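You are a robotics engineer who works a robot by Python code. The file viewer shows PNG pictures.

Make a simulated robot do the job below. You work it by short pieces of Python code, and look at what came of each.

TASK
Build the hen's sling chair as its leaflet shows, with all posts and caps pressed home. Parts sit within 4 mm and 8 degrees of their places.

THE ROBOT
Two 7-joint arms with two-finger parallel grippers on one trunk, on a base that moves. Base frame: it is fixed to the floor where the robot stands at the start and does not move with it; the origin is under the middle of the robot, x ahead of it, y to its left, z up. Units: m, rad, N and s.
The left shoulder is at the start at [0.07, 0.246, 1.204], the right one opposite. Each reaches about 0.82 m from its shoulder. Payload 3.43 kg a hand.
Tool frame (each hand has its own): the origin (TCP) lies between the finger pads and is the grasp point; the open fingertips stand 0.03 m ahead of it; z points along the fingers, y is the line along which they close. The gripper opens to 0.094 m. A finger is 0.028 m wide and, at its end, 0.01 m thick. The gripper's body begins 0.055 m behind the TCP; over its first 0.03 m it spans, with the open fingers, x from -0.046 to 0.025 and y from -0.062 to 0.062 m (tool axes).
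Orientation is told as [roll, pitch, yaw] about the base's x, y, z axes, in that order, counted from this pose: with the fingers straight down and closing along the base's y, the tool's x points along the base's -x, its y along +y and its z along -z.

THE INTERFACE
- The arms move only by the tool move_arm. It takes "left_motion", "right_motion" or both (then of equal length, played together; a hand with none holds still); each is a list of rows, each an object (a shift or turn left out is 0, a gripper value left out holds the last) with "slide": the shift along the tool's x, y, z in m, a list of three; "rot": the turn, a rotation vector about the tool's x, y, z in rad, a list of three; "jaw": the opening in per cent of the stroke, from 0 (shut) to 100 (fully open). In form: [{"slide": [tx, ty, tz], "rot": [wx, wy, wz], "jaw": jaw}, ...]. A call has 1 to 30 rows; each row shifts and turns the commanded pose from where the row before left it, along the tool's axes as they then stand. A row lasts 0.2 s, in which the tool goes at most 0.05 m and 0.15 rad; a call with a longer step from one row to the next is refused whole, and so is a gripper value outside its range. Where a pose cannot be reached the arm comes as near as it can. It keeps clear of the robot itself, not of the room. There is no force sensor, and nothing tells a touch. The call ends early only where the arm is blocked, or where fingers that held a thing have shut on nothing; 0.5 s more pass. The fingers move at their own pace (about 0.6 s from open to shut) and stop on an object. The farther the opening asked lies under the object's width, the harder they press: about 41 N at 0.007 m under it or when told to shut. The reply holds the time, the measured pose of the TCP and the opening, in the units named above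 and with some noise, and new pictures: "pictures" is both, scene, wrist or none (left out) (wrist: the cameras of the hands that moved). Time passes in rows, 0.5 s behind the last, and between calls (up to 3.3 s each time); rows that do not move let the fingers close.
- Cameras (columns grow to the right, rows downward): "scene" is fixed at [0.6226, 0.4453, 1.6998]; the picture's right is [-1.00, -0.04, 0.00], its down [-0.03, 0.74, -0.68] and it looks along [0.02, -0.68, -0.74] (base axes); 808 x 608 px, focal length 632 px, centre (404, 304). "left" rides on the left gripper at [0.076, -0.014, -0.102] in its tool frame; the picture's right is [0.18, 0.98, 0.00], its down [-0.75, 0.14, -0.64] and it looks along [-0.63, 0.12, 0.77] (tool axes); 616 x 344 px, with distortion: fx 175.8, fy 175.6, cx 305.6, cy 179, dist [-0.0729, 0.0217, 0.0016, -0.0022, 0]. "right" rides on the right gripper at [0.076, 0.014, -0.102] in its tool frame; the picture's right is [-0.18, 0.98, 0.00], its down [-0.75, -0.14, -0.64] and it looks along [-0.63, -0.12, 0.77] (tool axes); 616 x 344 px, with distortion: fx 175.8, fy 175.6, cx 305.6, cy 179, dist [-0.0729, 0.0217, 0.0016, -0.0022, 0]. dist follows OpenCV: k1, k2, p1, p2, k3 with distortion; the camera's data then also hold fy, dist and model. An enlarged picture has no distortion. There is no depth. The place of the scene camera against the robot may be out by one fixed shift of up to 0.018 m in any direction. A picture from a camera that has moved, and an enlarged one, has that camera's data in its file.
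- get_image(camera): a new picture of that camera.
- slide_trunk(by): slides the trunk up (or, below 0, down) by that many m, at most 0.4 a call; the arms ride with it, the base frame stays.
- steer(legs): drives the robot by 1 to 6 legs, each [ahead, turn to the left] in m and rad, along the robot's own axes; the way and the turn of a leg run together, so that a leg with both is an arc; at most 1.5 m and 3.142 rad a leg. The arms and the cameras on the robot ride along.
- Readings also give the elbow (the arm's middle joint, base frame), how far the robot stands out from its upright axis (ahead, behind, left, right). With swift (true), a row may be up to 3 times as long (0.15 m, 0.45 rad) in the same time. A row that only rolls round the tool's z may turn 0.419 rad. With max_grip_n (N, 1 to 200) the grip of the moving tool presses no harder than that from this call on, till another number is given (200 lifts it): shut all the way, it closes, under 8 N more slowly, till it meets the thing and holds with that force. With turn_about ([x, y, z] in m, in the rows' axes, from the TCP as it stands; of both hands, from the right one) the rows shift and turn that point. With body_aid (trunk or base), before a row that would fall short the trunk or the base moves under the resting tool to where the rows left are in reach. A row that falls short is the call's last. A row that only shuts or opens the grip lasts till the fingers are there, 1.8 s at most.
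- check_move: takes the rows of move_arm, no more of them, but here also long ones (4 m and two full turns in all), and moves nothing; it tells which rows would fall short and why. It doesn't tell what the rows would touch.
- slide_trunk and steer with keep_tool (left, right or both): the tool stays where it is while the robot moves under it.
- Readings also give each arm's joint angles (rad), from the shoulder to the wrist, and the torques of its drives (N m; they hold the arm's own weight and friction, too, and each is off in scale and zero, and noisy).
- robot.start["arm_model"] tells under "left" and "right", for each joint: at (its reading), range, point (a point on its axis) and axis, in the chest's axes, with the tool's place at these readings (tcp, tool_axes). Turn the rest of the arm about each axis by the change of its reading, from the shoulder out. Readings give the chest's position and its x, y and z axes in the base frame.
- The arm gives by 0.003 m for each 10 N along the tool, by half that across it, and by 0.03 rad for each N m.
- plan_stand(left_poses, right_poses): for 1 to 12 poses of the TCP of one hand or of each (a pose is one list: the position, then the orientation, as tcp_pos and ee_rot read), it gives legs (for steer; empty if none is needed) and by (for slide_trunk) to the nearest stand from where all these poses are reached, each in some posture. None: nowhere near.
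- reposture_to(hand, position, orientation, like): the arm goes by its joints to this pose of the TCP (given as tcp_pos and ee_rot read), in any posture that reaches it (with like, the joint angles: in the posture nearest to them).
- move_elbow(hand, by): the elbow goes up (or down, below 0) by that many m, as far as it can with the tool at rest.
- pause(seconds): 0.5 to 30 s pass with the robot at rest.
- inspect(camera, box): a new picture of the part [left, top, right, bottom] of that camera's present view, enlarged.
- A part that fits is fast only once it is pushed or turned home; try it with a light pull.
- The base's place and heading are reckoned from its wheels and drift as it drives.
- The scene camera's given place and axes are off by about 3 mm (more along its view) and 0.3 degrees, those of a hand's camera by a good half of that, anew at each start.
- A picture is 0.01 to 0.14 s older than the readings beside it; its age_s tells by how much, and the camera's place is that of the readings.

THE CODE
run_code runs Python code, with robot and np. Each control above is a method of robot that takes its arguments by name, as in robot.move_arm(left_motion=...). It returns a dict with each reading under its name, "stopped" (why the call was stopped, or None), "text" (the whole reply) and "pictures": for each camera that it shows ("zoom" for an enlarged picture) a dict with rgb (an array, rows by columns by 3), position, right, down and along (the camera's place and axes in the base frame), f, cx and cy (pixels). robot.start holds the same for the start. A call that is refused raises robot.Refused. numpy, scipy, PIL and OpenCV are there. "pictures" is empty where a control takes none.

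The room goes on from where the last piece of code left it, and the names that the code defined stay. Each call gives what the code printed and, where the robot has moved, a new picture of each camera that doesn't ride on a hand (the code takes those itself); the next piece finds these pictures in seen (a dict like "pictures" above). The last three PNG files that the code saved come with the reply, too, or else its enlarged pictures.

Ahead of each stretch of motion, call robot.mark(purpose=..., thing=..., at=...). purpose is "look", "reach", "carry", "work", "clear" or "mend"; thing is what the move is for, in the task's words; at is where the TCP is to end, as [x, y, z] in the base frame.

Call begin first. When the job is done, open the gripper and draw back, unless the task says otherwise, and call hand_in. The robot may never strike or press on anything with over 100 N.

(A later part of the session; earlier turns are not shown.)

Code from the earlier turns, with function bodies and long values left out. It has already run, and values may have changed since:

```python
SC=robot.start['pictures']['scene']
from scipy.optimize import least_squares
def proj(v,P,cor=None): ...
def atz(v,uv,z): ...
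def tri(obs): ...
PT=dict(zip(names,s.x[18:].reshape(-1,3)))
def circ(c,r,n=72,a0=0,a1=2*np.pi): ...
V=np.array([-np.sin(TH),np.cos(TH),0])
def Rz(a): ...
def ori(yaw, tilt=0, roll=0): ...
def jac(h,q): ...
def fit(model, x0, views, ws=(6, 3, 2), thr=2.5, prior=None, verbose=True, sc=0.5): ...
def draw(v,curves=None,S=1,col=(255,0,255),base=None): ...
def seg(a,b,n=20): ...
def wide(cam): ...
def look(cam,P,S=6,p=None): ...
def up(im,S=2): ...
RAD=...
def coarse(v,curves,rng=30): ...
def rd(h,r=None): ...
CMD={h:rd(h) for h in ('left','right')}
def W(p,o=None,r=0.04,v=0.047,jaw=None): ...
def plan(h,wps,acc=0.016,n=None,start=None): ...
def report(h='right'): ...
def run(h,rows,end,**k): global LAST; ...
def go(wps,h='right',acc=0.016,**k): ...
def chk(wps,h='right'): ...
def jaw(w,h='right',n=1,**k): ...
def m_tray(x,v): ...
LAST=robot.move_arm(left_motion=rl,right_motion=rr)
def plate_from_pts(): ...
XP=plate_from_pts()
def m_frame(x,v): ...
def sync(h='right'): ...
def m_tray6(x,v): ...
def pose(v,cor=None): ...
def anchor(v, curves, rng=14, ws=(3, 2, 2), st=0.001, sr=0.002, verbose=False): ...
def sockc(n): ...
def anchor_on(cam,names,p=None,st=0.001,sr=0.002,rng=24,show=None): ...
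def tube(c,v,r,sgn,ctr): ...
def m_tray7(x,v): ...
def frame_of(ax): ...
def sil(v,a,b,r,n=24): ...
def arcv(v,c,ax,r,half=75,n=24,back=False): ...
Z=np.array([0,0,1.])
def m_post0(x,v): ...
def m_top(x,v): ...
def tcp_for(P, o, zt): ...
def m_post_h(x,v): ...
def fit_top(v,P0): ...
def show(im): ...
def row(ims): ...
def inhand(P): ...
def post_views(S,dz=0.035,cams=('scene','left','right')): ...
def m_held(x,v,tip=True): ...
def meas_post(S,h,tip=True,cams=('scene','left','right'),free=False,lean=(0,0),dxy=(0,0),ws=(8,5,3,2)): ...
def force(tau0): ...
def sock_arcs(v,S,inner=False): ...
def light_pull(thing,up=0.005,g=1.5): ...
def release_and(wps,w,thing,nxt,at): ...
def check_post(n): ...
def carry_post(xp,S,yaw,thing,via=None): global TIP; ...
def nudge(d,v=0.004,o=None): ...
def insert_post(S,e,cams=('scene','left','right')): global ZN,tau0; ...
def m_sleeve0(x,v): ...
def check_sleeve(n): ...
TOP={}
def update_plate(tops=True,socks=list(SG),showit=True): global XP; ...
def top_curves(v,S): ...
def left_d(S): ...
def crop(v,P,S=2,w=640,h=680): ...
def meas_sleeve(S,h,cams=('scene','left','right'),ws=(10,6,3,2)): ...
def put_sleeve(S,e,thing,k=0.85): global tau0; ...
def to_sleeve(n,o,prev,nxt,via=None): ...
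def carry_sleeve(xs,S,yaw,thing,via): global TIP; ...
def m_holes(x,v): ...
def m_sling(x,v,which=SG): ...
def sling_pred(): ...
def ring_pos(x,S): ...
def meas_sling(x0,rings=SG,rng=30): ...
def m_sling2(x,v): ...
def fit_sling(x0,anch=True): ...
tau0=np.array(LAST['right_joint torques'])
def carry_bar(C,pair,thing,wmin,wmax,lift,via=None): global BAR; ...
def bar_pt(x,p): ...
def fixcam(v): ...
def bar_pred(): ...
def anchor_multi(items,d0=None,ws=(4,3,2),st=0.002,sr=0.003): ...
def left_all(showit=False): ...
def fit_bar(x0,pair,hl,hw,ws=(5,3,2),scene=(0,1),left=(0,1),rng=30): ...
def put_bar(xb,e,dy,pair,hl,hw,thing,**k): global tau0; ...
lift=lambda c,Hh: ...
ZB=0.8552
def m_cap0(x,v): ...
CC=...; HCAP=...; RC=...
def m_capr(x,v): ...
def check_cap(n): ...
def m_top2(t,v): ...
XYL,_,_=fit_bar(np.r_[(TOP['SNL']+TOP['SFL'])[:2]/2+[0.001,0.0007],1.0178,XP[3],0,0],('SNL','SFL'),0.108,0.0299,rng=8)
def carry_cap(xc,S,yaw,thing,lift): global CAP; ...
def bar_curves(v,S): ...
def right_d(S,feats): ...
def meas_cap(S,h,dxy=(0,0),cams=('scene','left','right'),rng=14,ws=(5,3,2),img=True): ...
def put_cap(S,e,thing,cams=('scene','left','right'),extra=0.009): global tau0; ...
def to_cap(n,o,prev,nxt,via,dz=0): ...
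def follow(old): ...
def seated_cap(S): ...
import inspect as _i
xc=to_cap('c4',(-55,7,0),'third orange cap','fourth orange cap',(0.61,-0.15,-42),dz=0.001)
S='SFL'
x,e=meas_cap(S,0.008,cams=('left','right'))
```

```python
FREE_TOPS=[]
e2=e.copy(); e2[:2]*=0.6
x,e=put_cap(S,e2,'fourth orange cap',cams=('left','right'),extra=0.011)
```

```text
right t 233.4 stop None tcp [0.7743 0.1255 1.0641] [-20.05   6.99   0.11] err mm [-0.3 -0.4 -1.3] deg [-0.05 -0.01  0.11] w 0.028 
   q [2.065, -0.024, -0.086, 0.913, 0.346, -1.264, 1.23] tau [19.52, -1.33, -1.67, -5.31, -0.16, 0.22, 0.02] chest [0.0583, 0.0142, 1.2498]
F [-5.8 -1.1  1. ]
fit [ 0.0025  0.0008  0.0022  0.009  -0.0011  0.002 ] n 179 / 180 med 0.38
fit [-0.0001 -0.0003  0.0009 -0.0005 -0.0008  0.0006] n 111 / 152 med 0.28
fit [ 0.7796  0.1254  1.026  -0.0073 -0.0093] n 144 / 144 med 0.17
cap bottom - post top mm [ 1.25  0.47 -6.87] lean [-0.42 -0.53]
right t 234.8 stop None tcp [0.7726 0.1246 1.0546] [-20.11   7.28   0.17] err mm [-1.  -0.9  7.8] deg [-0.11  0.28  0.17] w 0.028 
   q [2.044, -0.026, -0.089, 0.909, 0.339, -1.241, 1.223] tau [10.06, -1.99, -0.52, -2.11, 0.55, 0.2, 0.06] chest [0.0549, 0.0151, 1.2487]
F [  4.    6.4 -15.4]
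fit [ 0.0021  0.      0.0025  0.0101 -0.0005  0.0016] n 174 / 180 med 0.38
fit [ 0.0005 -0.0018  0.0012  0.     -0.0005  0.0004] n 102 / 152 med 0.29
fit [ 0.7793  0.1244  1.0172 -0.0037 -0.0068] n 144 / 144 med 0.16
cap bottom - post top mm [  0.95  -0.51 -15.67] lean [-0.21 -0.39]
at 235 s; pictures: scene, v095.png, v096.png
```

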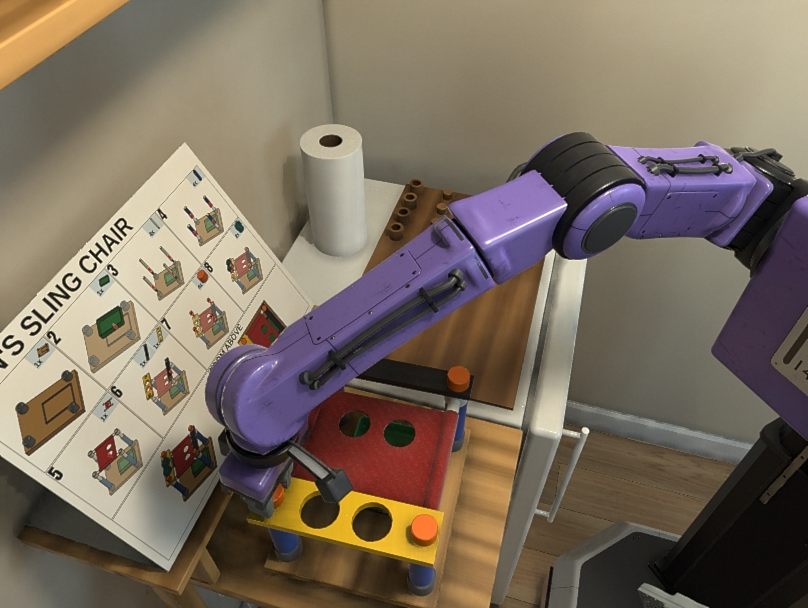

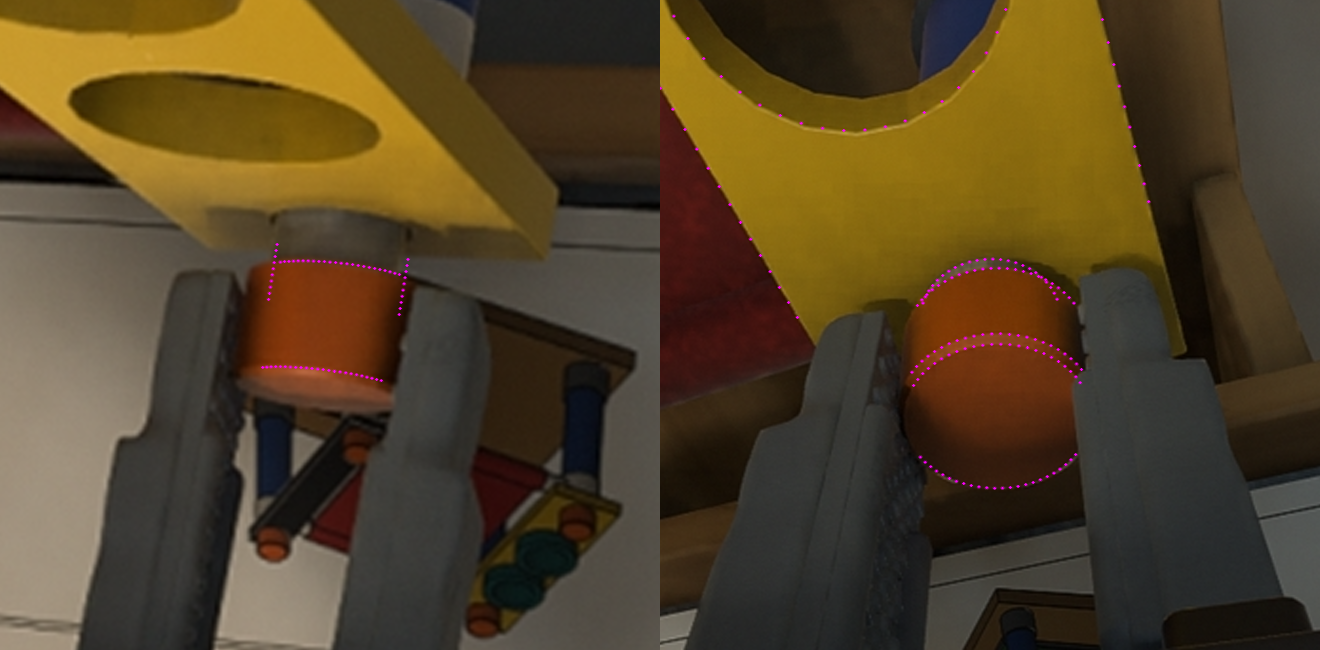

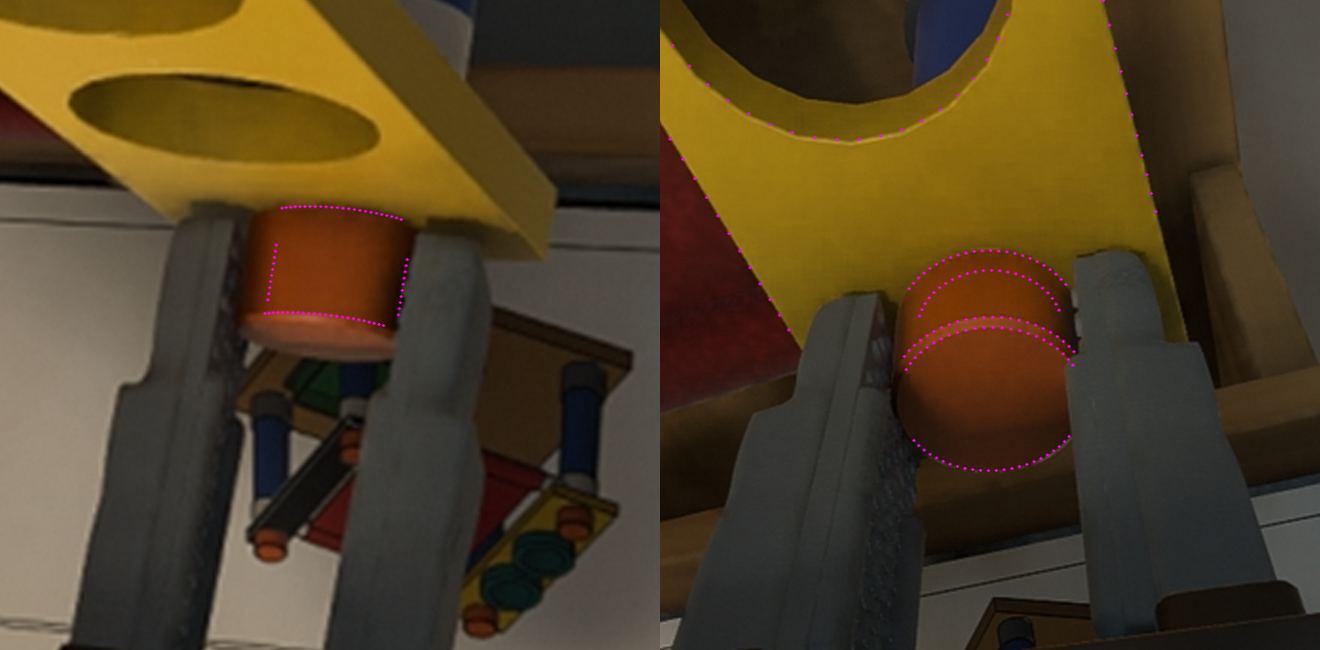

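```python
CAPD={'SNL':-0.01394,'SNR':-0.01373,'SFR':-0.01427}
def left_all(showit=False,caps=None):
    p=wide('left'); it=[]
    for S in ['SNR','SNL','SFL']:
        v=look('left',PT[S],6,p); it.append((v,sock_arcs(v,S)[:1]+sock_arcs(v,S)[2:]))
    for S in (caps or ACAPS):
        v=look('left',TOP[S],6,p); b=TOP[S]+CAPD[S]*Z; t=b+HCAP*Z
        it.append((v,[arcv(v,t,Z,RC-CC,70,24,back=True),arcv(v,b,Z,RC,75)]+sil(v,b+0.002*Z,t-0.003*Z,RC,12)))
    d,vv=anchor_multi(it)
    if showit: show(row([crop(v,np.vstack(v['cs']).mean(0),2,390,390) for v in vv]))
    return d
ACAPS=['SNL','SNR']
left_all(True)
x,e=meas_cap(S,-0.014,cams=('left','right'),ws=(3,2,2),img=False)
assert e[2]<-0.0135
light_pull('fourth orange cap',up=0.0055,g=1.0); print('F',force(tau0)); x,e=meas_cap(S,-0.0138,cams=('left','right'),ws=(3,2,2))
```

```text
fit [ 0.0033 -0.0016 -0.      0.0027 -0.0011 -0.0022] n 319 / 324 med 0.24
fit [ 0.0033 -0.0016 -0.      0.0027 -0.0011 -0.0021] n 318 / 324 med 0.24
fit [ 0.0005 -0.0018  0.0012  0.     -0.0005  0.0003] n 102 / 152 med 0.3
fit [ 0.7784  0.1249  1.0184  0.0034 -0.0076] n 144 / 144 med 0.31
cap bottom - post top mm [  0.06  -0.07 -14.47] lean [ 0.19 -0.43]
right t 235.6 stop None tcp [0.7728 0.1247 1.0546] [-20.23   7.1    0.  ] err mm [-0.8 -0.8  0. ] deg [-0.23  0.1   0.  ] w 0.028 
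   q [2.051, -0.03, -0.089, 0.916, 0.34, -1.244, 1.229] tau [18.95, -3.14, -0.05, -5.25, 0.76, 0.45, 0.07] chest [0.0575, 0.0148, 1.2494]
right t 236.9 stop None tcp [0.7749 0.125  1.0585] [-19.82   6.99  -0.29] err mm [ 1.3 -0.5 -1.6] deg [ 0.18 -0.01 -0.29] w 0.0292 
   q [2.058, -0.028, -0.087, 0.916, 0.342, -1.258, 1.227] tau [21.9, -0.19, -1.63, -6.98, -0.15, 0.57, 0.02] chest [0.0579, 0.0158, 1.2497]
F [-2.9 -1.6  4.4]
fit [ 0.0029 -0.002   0.0003  0.0019 -0.0041 -0.0016] n 322 / 324 med 0.26
fit [ 0.0007 -0.0009  0.0016 -0.0002 -0.0006  0.0005] n 102 / 152 med 0.32
fit [ 0.779   0.1247  1.0177  0.0081 -0.0047] n 143 / 144 med 0.2
cap bottom - post top mm [  0.6   -0.25 -15.17] lean [ 0.46 -0.27]
at 237 s; pictures: scene, v097.png, v098.png
```

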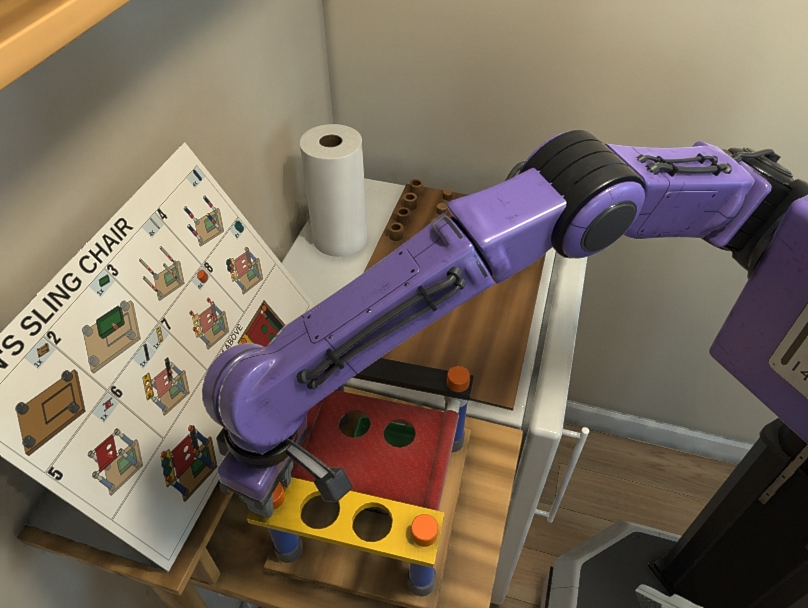

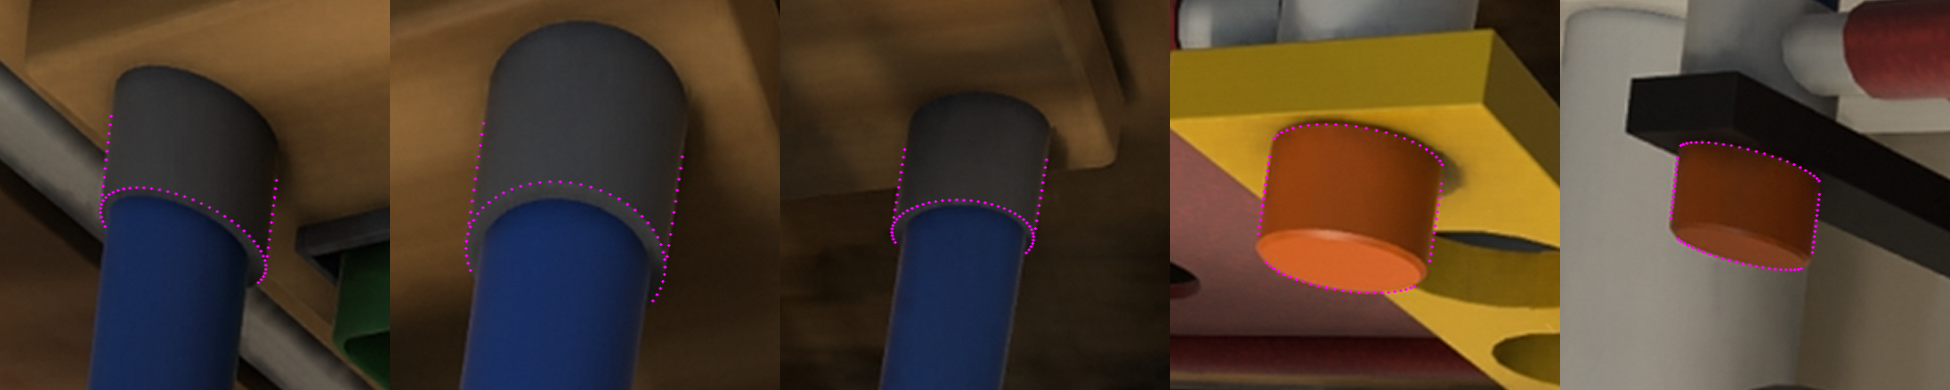

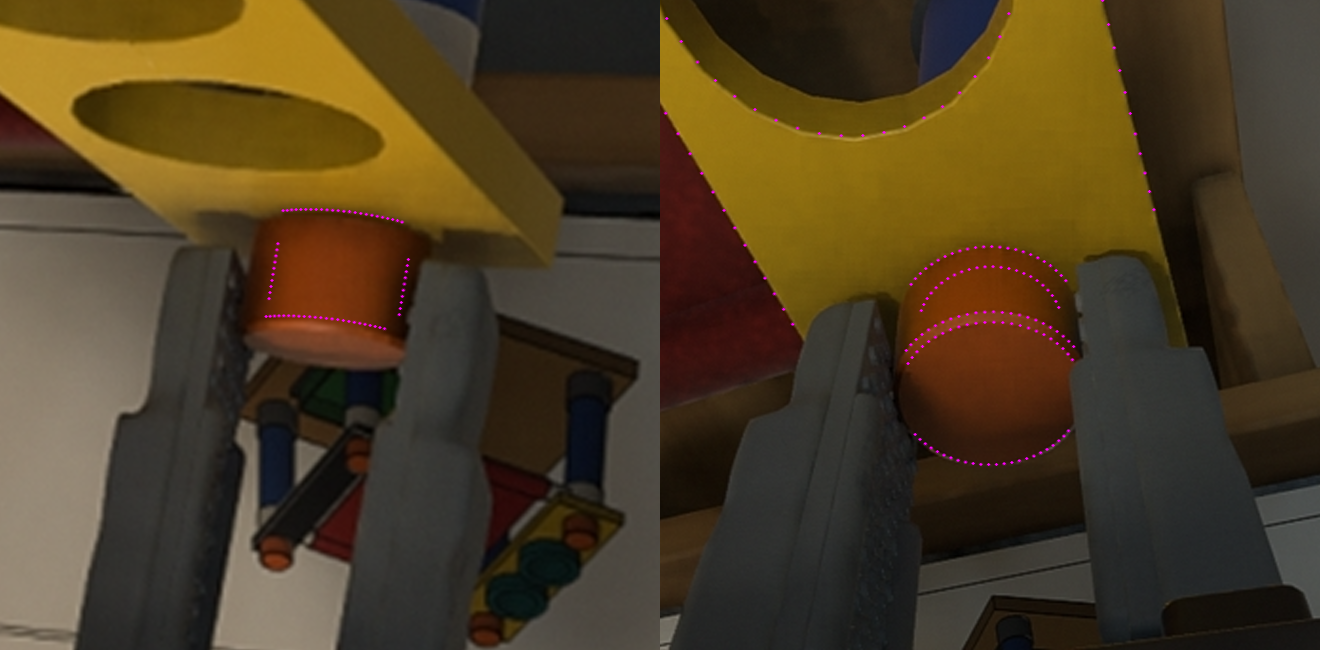

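```python
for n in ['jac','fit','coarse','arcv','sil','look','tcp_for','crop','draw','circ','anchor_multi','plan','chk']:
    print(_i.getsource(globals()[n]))
print({k:RAD[k] for k in ('u1','u2','yN','yF')},PT['yN'],PT['yF'],XYL)
print([k for k in LAST.keys()])
v=look('left',(PT['u1']+PT['u2'])/2-[0,0,0.02],6); v['d']=left_all()
show(up(v['rgb'],3))
```

```text
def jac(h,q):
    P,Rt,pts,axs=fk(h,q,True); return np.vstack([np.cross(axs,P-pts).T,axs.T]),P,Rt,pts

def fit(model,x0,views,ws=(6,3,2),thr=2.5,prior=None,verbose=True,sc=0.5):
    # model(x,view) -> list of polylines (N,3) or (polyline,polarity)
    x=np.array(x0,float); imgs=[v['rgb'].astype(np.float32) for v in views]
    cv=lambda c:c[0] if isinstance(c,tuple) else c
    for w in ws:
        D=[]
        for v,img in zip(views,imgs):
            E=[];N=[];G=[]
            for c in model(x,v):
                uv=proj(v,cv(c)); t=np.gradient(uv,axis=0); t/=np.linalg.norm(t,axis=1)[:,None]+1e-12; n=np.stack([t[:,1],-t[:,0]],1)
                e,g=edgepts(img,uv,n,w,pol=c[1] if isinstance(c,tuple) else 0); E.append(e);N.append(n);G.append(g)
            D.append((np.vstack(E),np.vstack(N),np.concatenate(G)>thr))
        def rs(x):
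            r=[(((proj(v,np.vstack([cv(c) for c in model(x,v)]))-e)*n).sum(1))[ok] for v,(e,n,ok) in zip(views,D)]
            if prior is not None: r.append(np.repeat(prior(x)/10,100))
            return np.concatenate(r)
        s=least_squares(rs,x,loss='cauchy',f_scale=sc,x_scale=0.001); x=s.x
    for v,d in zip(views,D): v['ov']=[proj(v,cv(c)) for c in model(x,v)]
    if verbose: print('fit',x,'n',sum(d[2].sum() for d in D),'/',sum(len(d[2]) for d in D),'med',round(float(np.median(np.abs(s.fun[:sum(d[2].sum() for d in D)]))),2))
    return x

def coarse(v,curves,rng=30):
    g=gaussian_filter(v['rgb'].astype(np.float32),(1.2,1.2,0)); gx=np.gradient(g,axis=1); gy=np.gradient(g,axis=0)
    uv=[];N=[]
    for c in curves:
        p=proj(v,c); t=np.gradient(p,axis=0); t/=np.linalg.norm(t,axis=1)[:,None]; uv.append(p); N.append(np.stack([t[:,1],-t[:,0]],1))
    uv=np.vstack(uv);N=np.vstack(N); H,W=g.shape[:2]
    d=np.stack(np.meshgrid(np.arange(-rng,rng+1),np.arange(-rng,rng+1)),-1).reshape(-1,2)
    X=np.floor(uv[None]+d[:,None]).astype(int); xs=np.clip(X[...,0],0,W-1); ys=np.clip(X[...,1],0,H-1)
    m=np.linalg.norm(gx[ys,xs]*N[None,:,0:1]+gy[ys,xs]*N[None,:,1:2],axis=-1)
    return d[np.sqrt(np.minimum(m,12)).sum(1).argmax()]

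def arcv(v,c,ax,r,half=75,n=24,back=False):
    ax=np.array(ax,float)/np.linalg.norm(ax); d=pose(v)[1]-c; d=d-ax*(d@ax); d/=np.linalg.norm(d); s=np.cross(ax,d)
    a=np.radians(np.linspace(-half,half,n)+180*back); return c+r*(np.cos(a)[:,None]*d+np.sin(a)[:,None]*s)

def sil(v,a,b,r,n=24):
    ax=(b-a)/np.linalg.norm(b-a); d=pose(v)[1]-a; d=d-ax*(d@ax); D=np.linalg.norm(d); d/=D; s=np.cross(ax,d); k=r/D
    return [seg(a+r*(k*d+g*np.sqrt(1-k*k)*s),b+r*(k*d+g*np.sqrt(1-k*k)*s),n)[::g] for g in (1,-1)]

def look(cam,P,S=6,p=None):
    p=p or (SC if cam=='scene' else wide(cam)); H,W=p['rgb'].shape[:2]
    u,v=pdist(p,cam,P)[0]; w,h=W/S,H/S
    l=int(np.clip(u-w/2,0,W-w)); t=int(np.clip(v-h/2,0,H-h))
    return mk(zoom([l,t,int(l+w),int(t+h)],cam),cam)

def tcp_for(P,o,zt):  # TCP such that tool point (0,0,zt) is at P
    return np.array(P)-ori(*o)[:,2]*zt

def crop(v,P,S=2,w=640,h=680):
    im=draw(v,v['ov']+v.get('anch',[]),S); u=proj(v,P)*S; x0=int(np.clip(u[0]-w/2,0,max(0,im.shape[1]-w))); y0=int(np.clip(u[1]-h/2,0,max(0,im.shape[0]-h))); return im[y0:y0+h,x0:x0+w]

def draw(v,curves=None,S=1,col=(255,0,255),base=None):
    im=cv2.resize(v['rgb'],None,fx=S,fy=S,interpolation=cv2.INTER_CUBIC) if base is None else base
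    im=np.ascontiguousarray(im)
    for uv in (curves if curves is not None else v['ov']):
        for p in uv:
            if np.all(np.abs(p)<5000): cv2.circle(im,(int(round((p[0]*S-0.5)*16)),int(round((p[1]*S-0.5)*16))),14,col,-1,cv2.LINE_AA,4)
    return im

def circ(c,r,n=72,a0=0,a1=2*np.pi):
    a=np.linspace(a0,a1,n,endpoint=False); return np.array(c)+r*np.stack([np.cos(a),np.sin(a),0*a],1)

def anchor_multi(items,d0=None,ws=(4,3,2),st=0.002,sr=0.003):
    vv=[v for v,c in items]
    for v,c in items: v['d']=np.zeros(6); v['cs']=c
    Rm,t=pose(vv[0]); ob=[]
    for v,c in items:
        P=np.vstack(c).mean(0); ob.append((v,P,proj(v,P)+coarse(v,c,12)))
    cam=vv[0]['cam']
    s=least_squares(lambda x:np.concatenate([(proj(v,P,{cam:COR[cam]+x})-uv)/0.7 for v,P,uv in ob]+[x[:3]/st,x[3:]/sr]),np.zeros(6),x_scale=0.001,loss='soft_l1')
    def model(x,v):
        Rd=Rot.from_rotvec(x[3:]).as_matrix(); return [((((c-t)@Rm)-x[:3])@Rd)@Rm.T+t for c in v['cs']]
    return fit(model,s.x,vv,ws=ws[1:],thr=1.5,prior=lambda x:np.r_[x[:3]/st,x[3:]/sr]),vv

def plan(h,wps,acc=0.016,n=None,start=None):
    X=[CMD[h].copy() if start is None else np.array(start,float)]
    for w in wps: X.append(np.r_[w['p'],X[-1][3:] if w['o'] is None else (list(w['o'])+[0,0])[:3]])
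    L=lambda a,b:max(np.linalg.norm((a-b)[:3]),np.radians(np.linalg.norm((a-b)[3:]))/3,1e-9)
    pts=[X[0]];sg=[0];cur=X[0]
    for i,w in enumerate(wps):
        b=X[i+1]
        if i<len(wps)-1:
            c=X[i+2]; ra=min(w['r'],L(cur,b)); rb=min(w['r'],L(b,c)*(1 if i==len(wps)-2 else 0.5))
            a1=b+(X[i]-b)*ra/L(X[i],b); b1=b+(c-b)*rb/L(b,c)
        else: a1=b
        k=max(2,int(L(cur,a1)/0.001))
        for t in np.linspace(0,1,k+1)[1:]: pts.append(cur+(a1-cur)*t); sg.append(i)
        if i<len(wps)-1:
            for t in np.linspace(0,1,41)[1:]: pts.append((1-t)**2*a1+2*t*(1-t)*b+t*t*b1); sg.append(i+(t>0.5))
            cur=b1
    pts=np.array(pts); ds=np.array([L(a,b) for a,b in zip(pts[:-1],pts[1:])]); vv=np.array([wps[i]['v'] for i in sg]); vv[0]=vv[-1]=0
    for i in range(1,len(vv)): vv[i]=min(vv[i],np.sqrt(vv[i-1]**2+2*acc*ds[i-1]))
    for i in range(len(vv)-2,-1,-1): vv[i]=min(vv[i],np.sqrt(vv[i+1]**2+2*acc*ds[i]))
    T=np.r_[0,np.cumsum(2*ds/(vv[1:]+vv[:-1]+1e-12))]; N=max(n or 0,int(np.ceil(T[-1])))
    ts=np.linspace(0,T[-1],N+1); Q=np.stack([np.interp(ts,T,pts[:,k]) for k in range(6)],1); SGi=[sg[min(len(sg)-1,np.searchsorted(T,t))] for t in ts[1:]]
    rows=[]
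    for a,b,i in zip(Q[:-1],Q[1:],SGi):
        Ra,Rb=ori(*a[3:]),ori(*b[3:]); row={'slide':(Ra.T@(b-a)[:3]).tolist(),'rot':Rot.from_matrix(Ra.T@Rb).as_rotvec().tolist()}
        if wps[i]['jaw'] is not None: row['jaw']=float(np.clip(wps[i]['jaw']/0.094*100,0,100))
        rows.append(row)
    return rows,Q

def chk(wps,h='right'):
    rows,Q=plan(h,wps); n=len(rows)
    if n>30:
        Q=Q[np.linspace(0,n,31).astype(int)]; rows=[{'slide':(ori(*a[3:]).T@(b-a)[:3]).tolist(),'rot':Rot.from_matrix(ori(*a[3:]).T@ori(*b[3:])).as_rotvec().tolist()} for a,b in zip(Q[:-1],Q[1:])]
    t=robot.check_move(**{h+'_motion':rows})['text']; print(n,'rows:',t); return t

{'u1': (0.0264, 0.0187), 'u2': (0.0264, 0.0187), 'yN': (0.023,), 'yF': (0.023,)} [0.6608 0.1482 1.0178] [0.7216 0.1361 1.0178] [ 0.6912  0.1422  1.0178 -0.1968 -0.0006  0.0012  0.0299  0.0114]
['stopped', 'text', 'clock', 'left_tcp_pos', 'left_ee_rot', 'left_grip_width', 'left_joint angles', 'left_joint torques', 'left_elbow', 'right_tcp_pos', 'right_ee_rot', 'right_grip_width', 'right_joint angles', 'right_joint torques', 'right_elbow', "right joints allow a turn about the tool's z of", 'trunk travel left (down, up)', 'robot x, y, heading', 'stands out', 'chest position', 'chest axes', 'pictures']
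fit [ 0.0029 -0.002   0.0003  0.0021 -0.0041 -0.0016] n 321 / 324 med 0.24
at 237 s; pictures: v099.png
```

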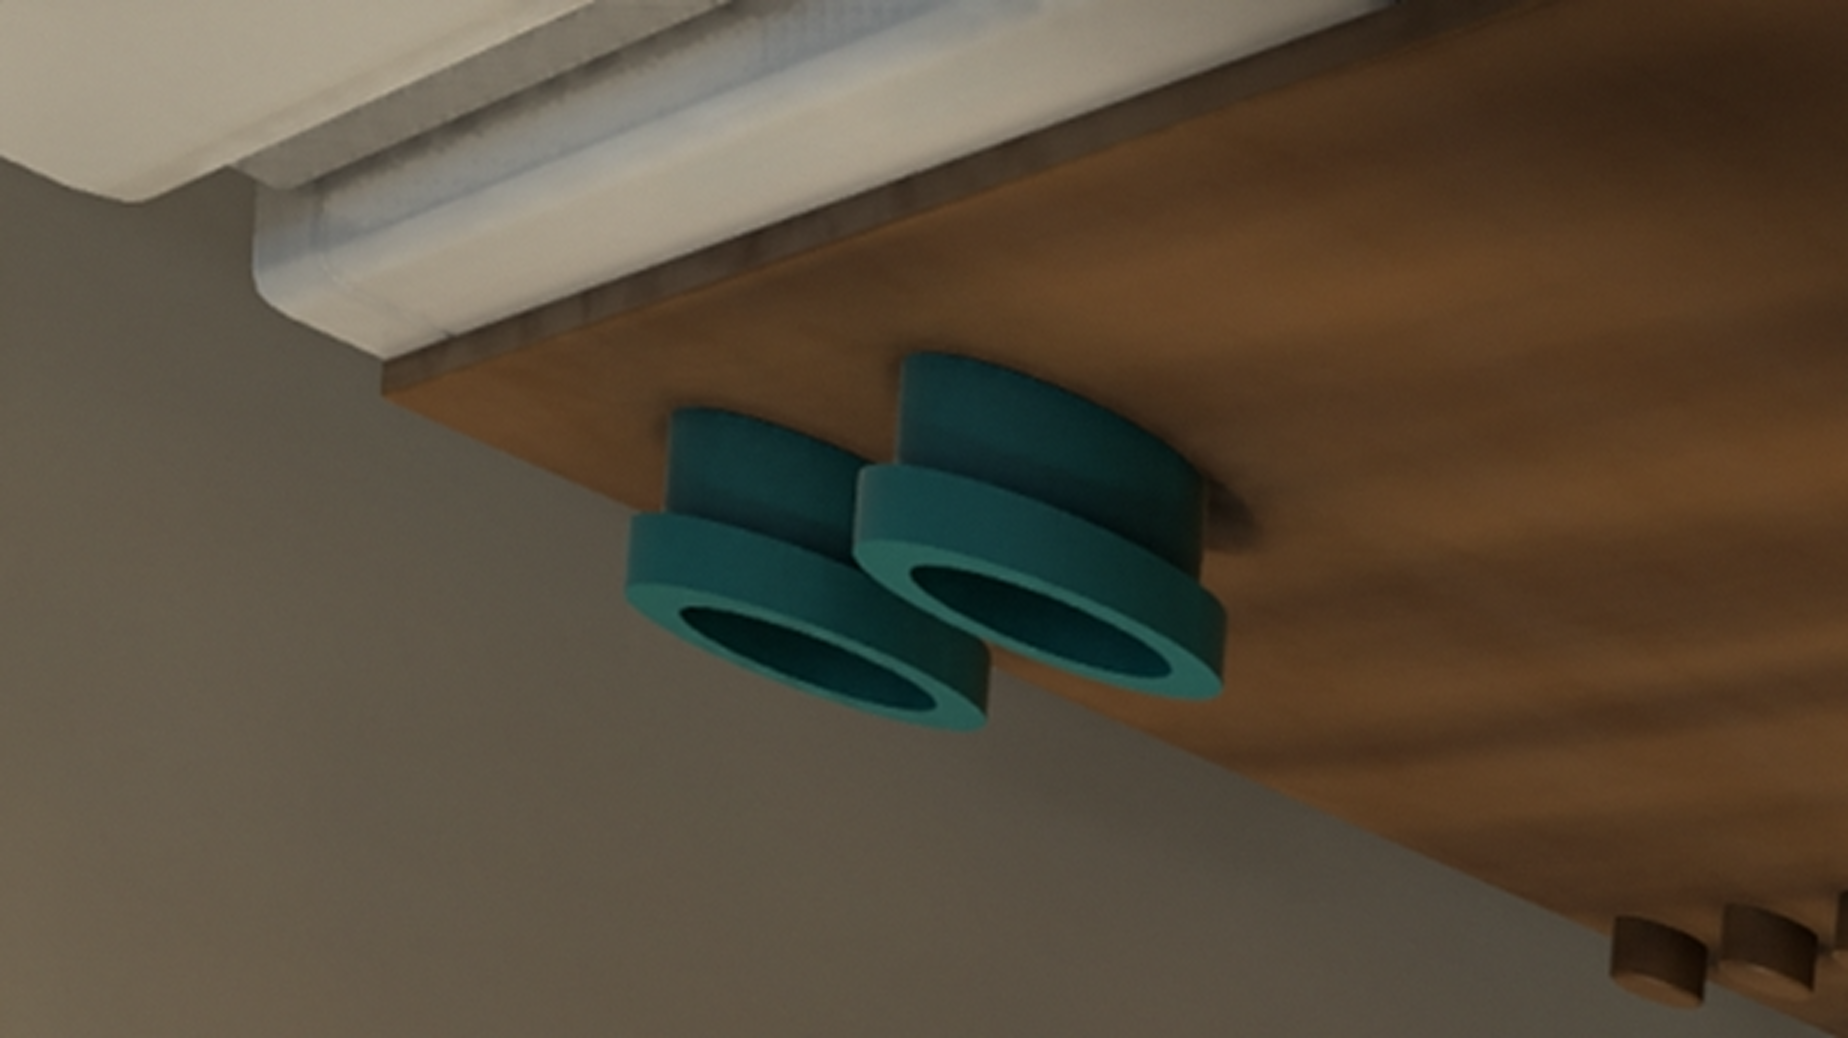

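```python
RU,RUI=0.0264,0.0187
def m_cupdim(x,v):
    b=np.array(x[:3]); t=b+x[3]*Z; r=t-x[4]*Z
    return [circ(t,RU,60),circ(t,RUI,48),arcv(v,r,Z,RU,75,30),arcv(v,b,Z,x[5],70,30)]+sil(v,b+0.002*Z,b+0.015*Z,x[5],10)+sil(v,r+0.001*Z,t-0.001*Z,RU,8)
x0=np.r_[PT['u2'][:2],ZB,0.038,0.012,0.0218]
dd=coarse(v,m_cupdim(x0,v),20); print(dd)
s=least_squares(lambda p:proj(v,np.array([p[0],x0[1],p[1]]))-proj(v,x0[:3])-dd,x0[[0,2]]); x0[[0,2]]=s.x
xd=fit(m_cupdim,x0,[v],ws=(5,4,3,2),thr=1,prior=lambda x:np.array([(x[1]-x0[1])/0.002]))
show(draw(v,S=3))
for q in ([2.709,0.913,-1.244,1.857,0.607,-0.41,-0.819],[2.637,1.007,-1.075,1.567,0.298,-0.574,-0.236]):
    pts=jac('right',q)[3]; A=np.array(LAST['chest axes']); c=np.array(LAST['chest position'])
    el=c+pts[3]@A; print(el, el@V)
print(c+jac('right',LAST['right_joint angles'])[3][3]@A, LAST['right_elbow'], PT['c1'])
```

```text
[-2  0]
fit [ 0.4187 -0.4641  0.856   0.038   0.0141  0.0214] n 204 / 204 med 0.07
[ 0.4346 -0.3322  1.3862] -0.21458974935079467
[ 0.4435 -0.3413  1.359 ] -0.22119540885149608
[ 0.4729 -0.0153  1.359 ] [0.4729, -0.0157, 1.3576] [ 0.4981 -0.1561  0.8732]
at 237 s; pictures: v100.png
```

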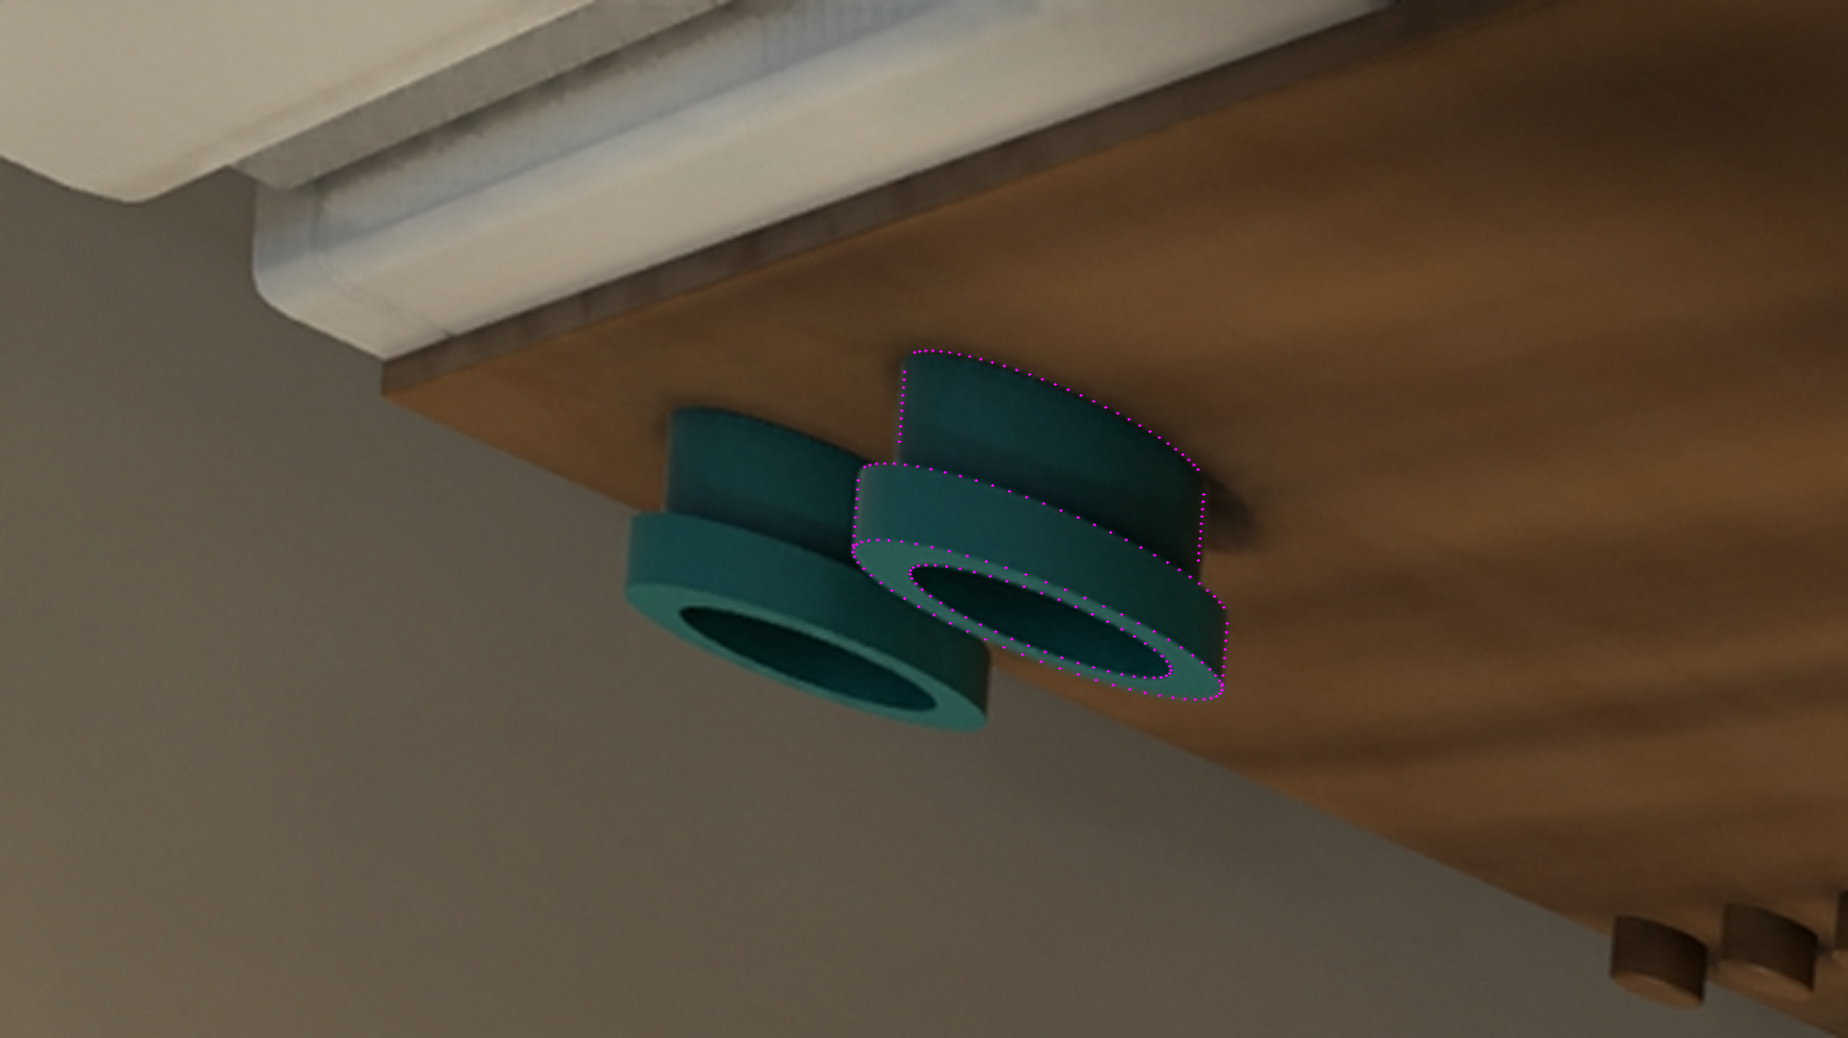

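```python
HU,HRIM,RB=0.038,0.014,0.0215
for n in ('u1','u2'):
    C0=np.array(SC['position']); d=PT[n]-C0; PT[n]=C0+d*(ZB+HU-C0[2])/d[2]
print(PT['u1'],PT['u2'])
def m_cupr(x,v):
    t=np.array(x[:3]); return [circ(t,RU,60),circ(t,RUI,48),arcv(v,t-HRIM*Z,Z,RU,50),arcv(v,t-HU*Z,Z,RB,45)]
def to_cup(n,o,prev,nxt,via,w0,zup=1.09):
    G=np.r_[PT[n][:2],ZB+HU+0.0188]; c=CMD['right']
    wps=[W([c[0],c[1],zup],r=0.018),W([via[0],via[1],zup],o,r=0.05,jaw=0.074),W(G+[0,0,0.06],o,r=0.035),W(G,v=0.015)]
    assert 'every row' in chk(wps)
    release_and(wps,w0,prev,nxt,G)
    old=XP.copy(); update_plate(socks=['SFL','SNL','SNR'],showit=False); follow(old)
    vr=look('right',PT[n],3); P0=PT[n]
    d=coarse(vr,m_cupr(P0,vr),20); P1=atz(vr,proj(vr,P0)+d,P0[2])
    x=fit(m_cupr,P1,[vr],ws=(4,3,2),thr=1,prior=lambda x:np.array([(x[2]-P0[2])/0.002]))
    print('cup - expected mm',np.round((x-P0)*1000,1),'in tool',np.round(inhand(x)*1000,1))
    vs=look('scene',PT[n]+[0,0,0.02],5); show(row([vs['rgb'],draw(vr,S=1.7)])); return x
xu=to_cup('u2',(-20,0,0),'fourth orange cap','first teal cup',(0.60,-0.16),0.052)
show(row([seated_cap('SFL')]))
vv=[]
for n in ('yN','yF'):
    v=look('scene',PT[n],6); x=fit(lambda x,v:[circ([x[0],x[1],PT[n][2]],x[2],72)],np.r_[PT[n][:2],0.023],[v],ws=(4,3,2),thr=1); print(n,np.round((x[:2]-PT[n][:2])*1000,2),x[2])
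```

```text
[ 0.394  -0.5544  0.8932] [ 0.4192 -0.4658  0.8932]
22 rows: every row is in reach
right t 237.5 stop None tcp [0.7746 0.1268 1.0597] [-19.82   7.05  -0.17] err mm [ 1.   1.3 -0.4] deg [ 0.18  0.05 -0.17] w 0.0522 
   q [2.059, -0.028, -0.087, 0.913, 0.344, -1.262, 1.23] tau [19.52, -1.33, -1.76, -5.34, -0.17, 0.18, 0.01] chest [0.0574, 0.0159, 1.2497]
right t 242.4 stop None tcp [ 0.4201 -0.4654  0.9125] [-19.77  -0.11  -0.23] err mm [0.9 0.4 0.5] deg [ 0.23 -0.11 -0.23] w 0.0743 
   q [2.735, 0.84, -1.417, 2.026, 1.0, -0.429, -1.326] tau [0.96, -16.51, -2.69, -2.21, 0.09, 0.16, 0.02] chest [0.0586, 0.0142, 1.2501]
fit [ 0.6696  0.0396  0.894  -0.1937] n 167 / 180 med 0.52
plate moved mm [-0.12  0.21  0.  ] deg 0.086
fit [ 0.4196 -0.4677  0.8951] n 156 / 156 med 0.2
cup - expected mm [ 0.4 -1.9  1.9] in tool [-0.3 -2.3 17.4]
fit [ 0.0033 -0.0009  0.0005  0.0023 -0.0028 -0.0014] n 317 / 324 med 0.25
fit [ 0.7784  0.1251  1.0189 -0.0013 -0.0009] n 237 / 240 med 0.23
SFL cap - post top [  0.26  -0.18 -13.97] [-0.08 -0.05]
fit [0.6605 0.1484 0.0231] n 72 / 72 med 0.38
yN [-0.05 -0.02] 0.02311606068270515
fit [0.7214 0.1364 0.0231] n 72 / 72 med 0.38
yF [ 0.01 -0.05] 0.023109206435913382
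at 242 s; pictures: scene, v101.png, v102.png
```

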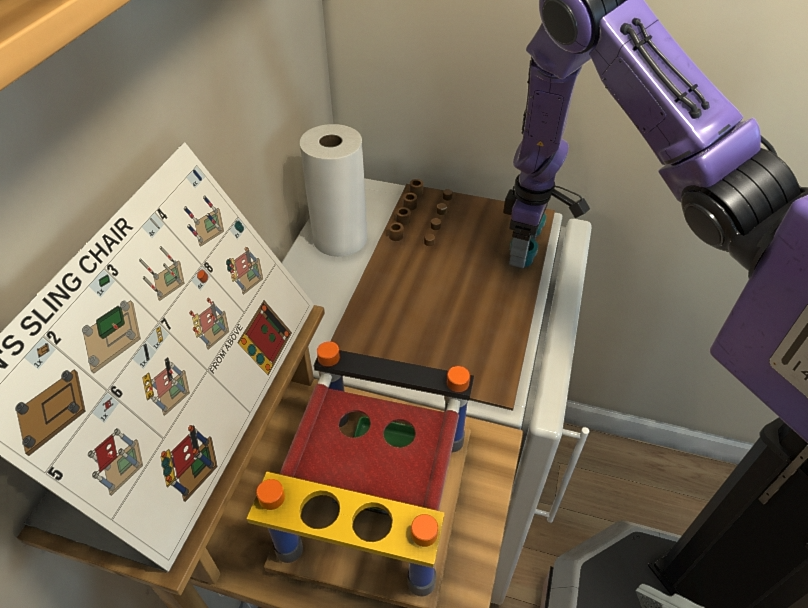

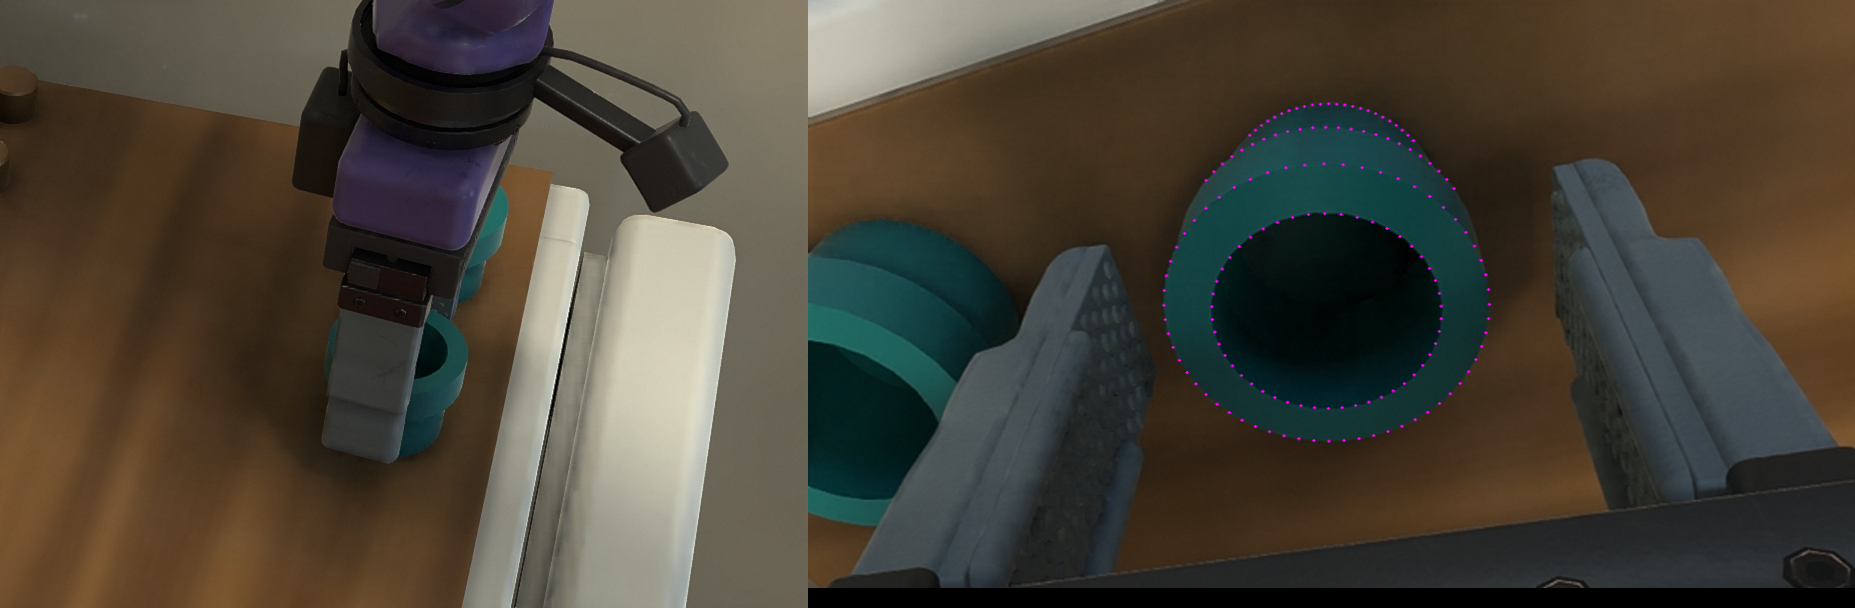

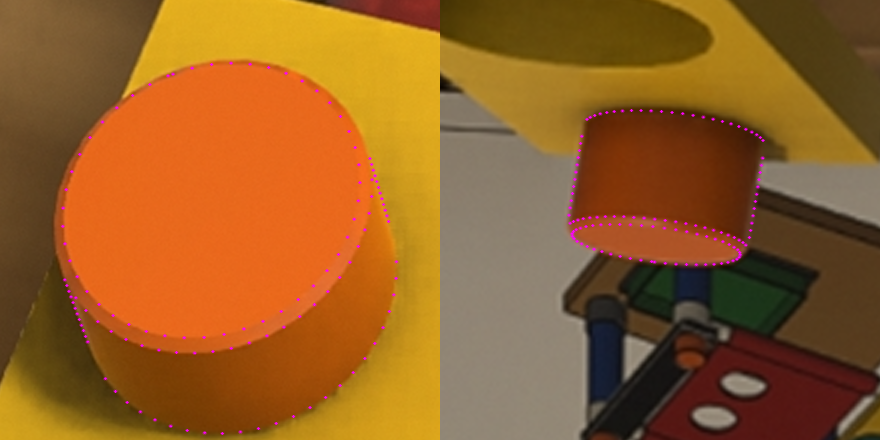

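```python
CAPD['SFL']=-0.01397
def carry_cup(xu,hole,yaw,thing,via):
    global CUP
    CUP=inhand(np.r_[xu[:2],(xu[2]+ZB+HU)/2]-HU*Z); CUP[1]=0
    c=CMD['right']; o1=(yaw,0,0); Hh=PT[hole]+[0,0,0.008]-ori(*o1)@CUP
    wps=[W(c[:3]+[0,0,0.06],r=0.04),W([via[0],via[1],1.125],o1,r=0.06),W(Hh+[0,0,0.035],r=0.025),W(Hh,v=0.012)]
    assert 'every row' in chk(wps)
    jaw(0); assert 0.049<LAST['right_grip_width']<0.055
    robot.mark(purpose='carry',thing=thing,at=(Hh-[0,0,0.032]).tolist()); go(wps)
def right_bar(hole):
    p=wide('right'); v=look('right',PT[hole],2,p); s=0.031 if hole=='yF' else -0.031; hw=XYL[6]
    cs=[bar_pt(XYL,seg([-0.104,g*hw,0],[s-0.028,g*hw,0],30)) for g in (1,-1)]+[arcv(v,PT[hole],Z,0.023,45)]
    if hole=='yF': cs.append(circ(PT['yN'],0.023,60))
    t=TOP['SNL']+(CAPD['SNL']+HCAP)*Z; v2=look('right',t,3,p)
    d,vv=anchor_multi([(v,cs),(v2,[circ(t,RC-CC,48)])],st=0.0015,sr=0.002)
    return d,cs
def meas_cup(hole,h,img=True,ws=(5,3,2),cams=('left','right')):
    P=PT[hole]+[0,0,h]; vv=[]
    yaw=np.radians(rd('right')[3]); fx=-np.array([np.cos(yaw),np.sin(yaw),0])
    def model(x,v):
        ax=np.array([x[3],x[4],1.]); b=np.array(x[:3]); t=b+HU*ax; r=t-HRIM*ax
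        if v['cam']=='right': return [arcv(v,t,ax,RU,55),arcv(v,t,ax,RU,55,back=True),arcv(v,t,ax,RUI,175,48),arcv(v,r,ax,RU,45)]+([arcv(v,b,ax,RB,40)] if h>0.002 else [])
        a=np.arctan2(fx[1],fx[0])+np.radians(np.linspace(-25,45,24)); rr=np.stack([np.cos(a),np.sin(a),-x[3]*np.cos(a)-x[4]*np.sin(a)],1)
        return [t+RU*rr,r+RU*rr]+([arcv(v,b,ax,RB,70)]+sil(v,b+0.002*ax,b+0.012*ax,RB,10) if h>0.002 else [])
    x0=np.r_[P,0,0]
    for cam in cams:
        v=look(cam,P+[0,0,0.018 if cam!='right' else 0.0],6 if cam!='right' else 2)
        if cam=='left': v['d']=left_all(); v['anch']=[proj(v,circ(PT[hole],0.023,60))]
        if cam=='right': v['d'],cs=right_bar(hole); v['anch']=[proj(v,c) for c in cs]
        vv.append(v)
    x0[:3]=tri([(v,proj(v,P)+coarse(v,model(x0,v),12)) for v in vv])
    x=fit(model,x0,vv,ws=ws,thr=1.0,prior=lambda x:x[3:]/0.02); e=x[:3]-PT[hole]
    print('cup bottom - hole mm',np.round(e*1000,2),'lean',np.round(np.degrees(x[3:]),2))
    if img: show(row([crop(v,P+[0,0,0.015],2.2,950,750) for v in vv]))
    return x,e
carry_cup(xu,'yF',-15,'first teal cup',(0.565,-0.17)); print(CUP,LAST['right_grip_width'])
x,e=meas_cup('yF',0.008)
```

```text
22 rows: every row is in reach
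right t 243.4 stop None tcp [ 0.4205 -0.4656  0.9126] [-20.05  -0.17  -0.17] err mm [1.3 0.2 0.6] deg [-0.05 -0.17 -0.17] w 0.0517 
   q [2.733, 0.838, -1.415, 2.026, 1.0, -0.431, -1.319] tau [0.71, -17.72, -3.05, -2.02, -0.07, -0.02, 0.02] chest [0.0587, 0.0141, 1.2501]
right t 248.4 stop None tcp [0.7215 0.1378 1.0821] [-15.07   0.06  -0.11] err mm [0.6 1.3 0. ] deg [-0.07  0.06 -0.11] w 0.0517 
   q [2.185, -0.18, -0.243, 1.105, 0.703, -1.325, 1.031] tau [17.7, 0.78, -2.89, -5.12, 0.0, 0.08, 0.08] chest [0.0587, 0.0143, 1.2503]
[-0.0004  0.      0.0563] 0.0517
fit [ 0.0035 -0.0011  0.0005  0.0019 -0.0033 -0.0017] n 321 / 324 med 0.25
fit [-0.002   0.      0.0007 -0.     -0.0002 -0.0007] n 57 / 192 med 0.76
fit [ 0.7239  0.1365  1.0263 -0.0143 -0.0179] n 229 / 236 med 0.54
cup bottom - hole mm [2.58 0.1  8.52] lean [-0.82 -1.02]
at 248 s; pictures: scene, v103.png
```

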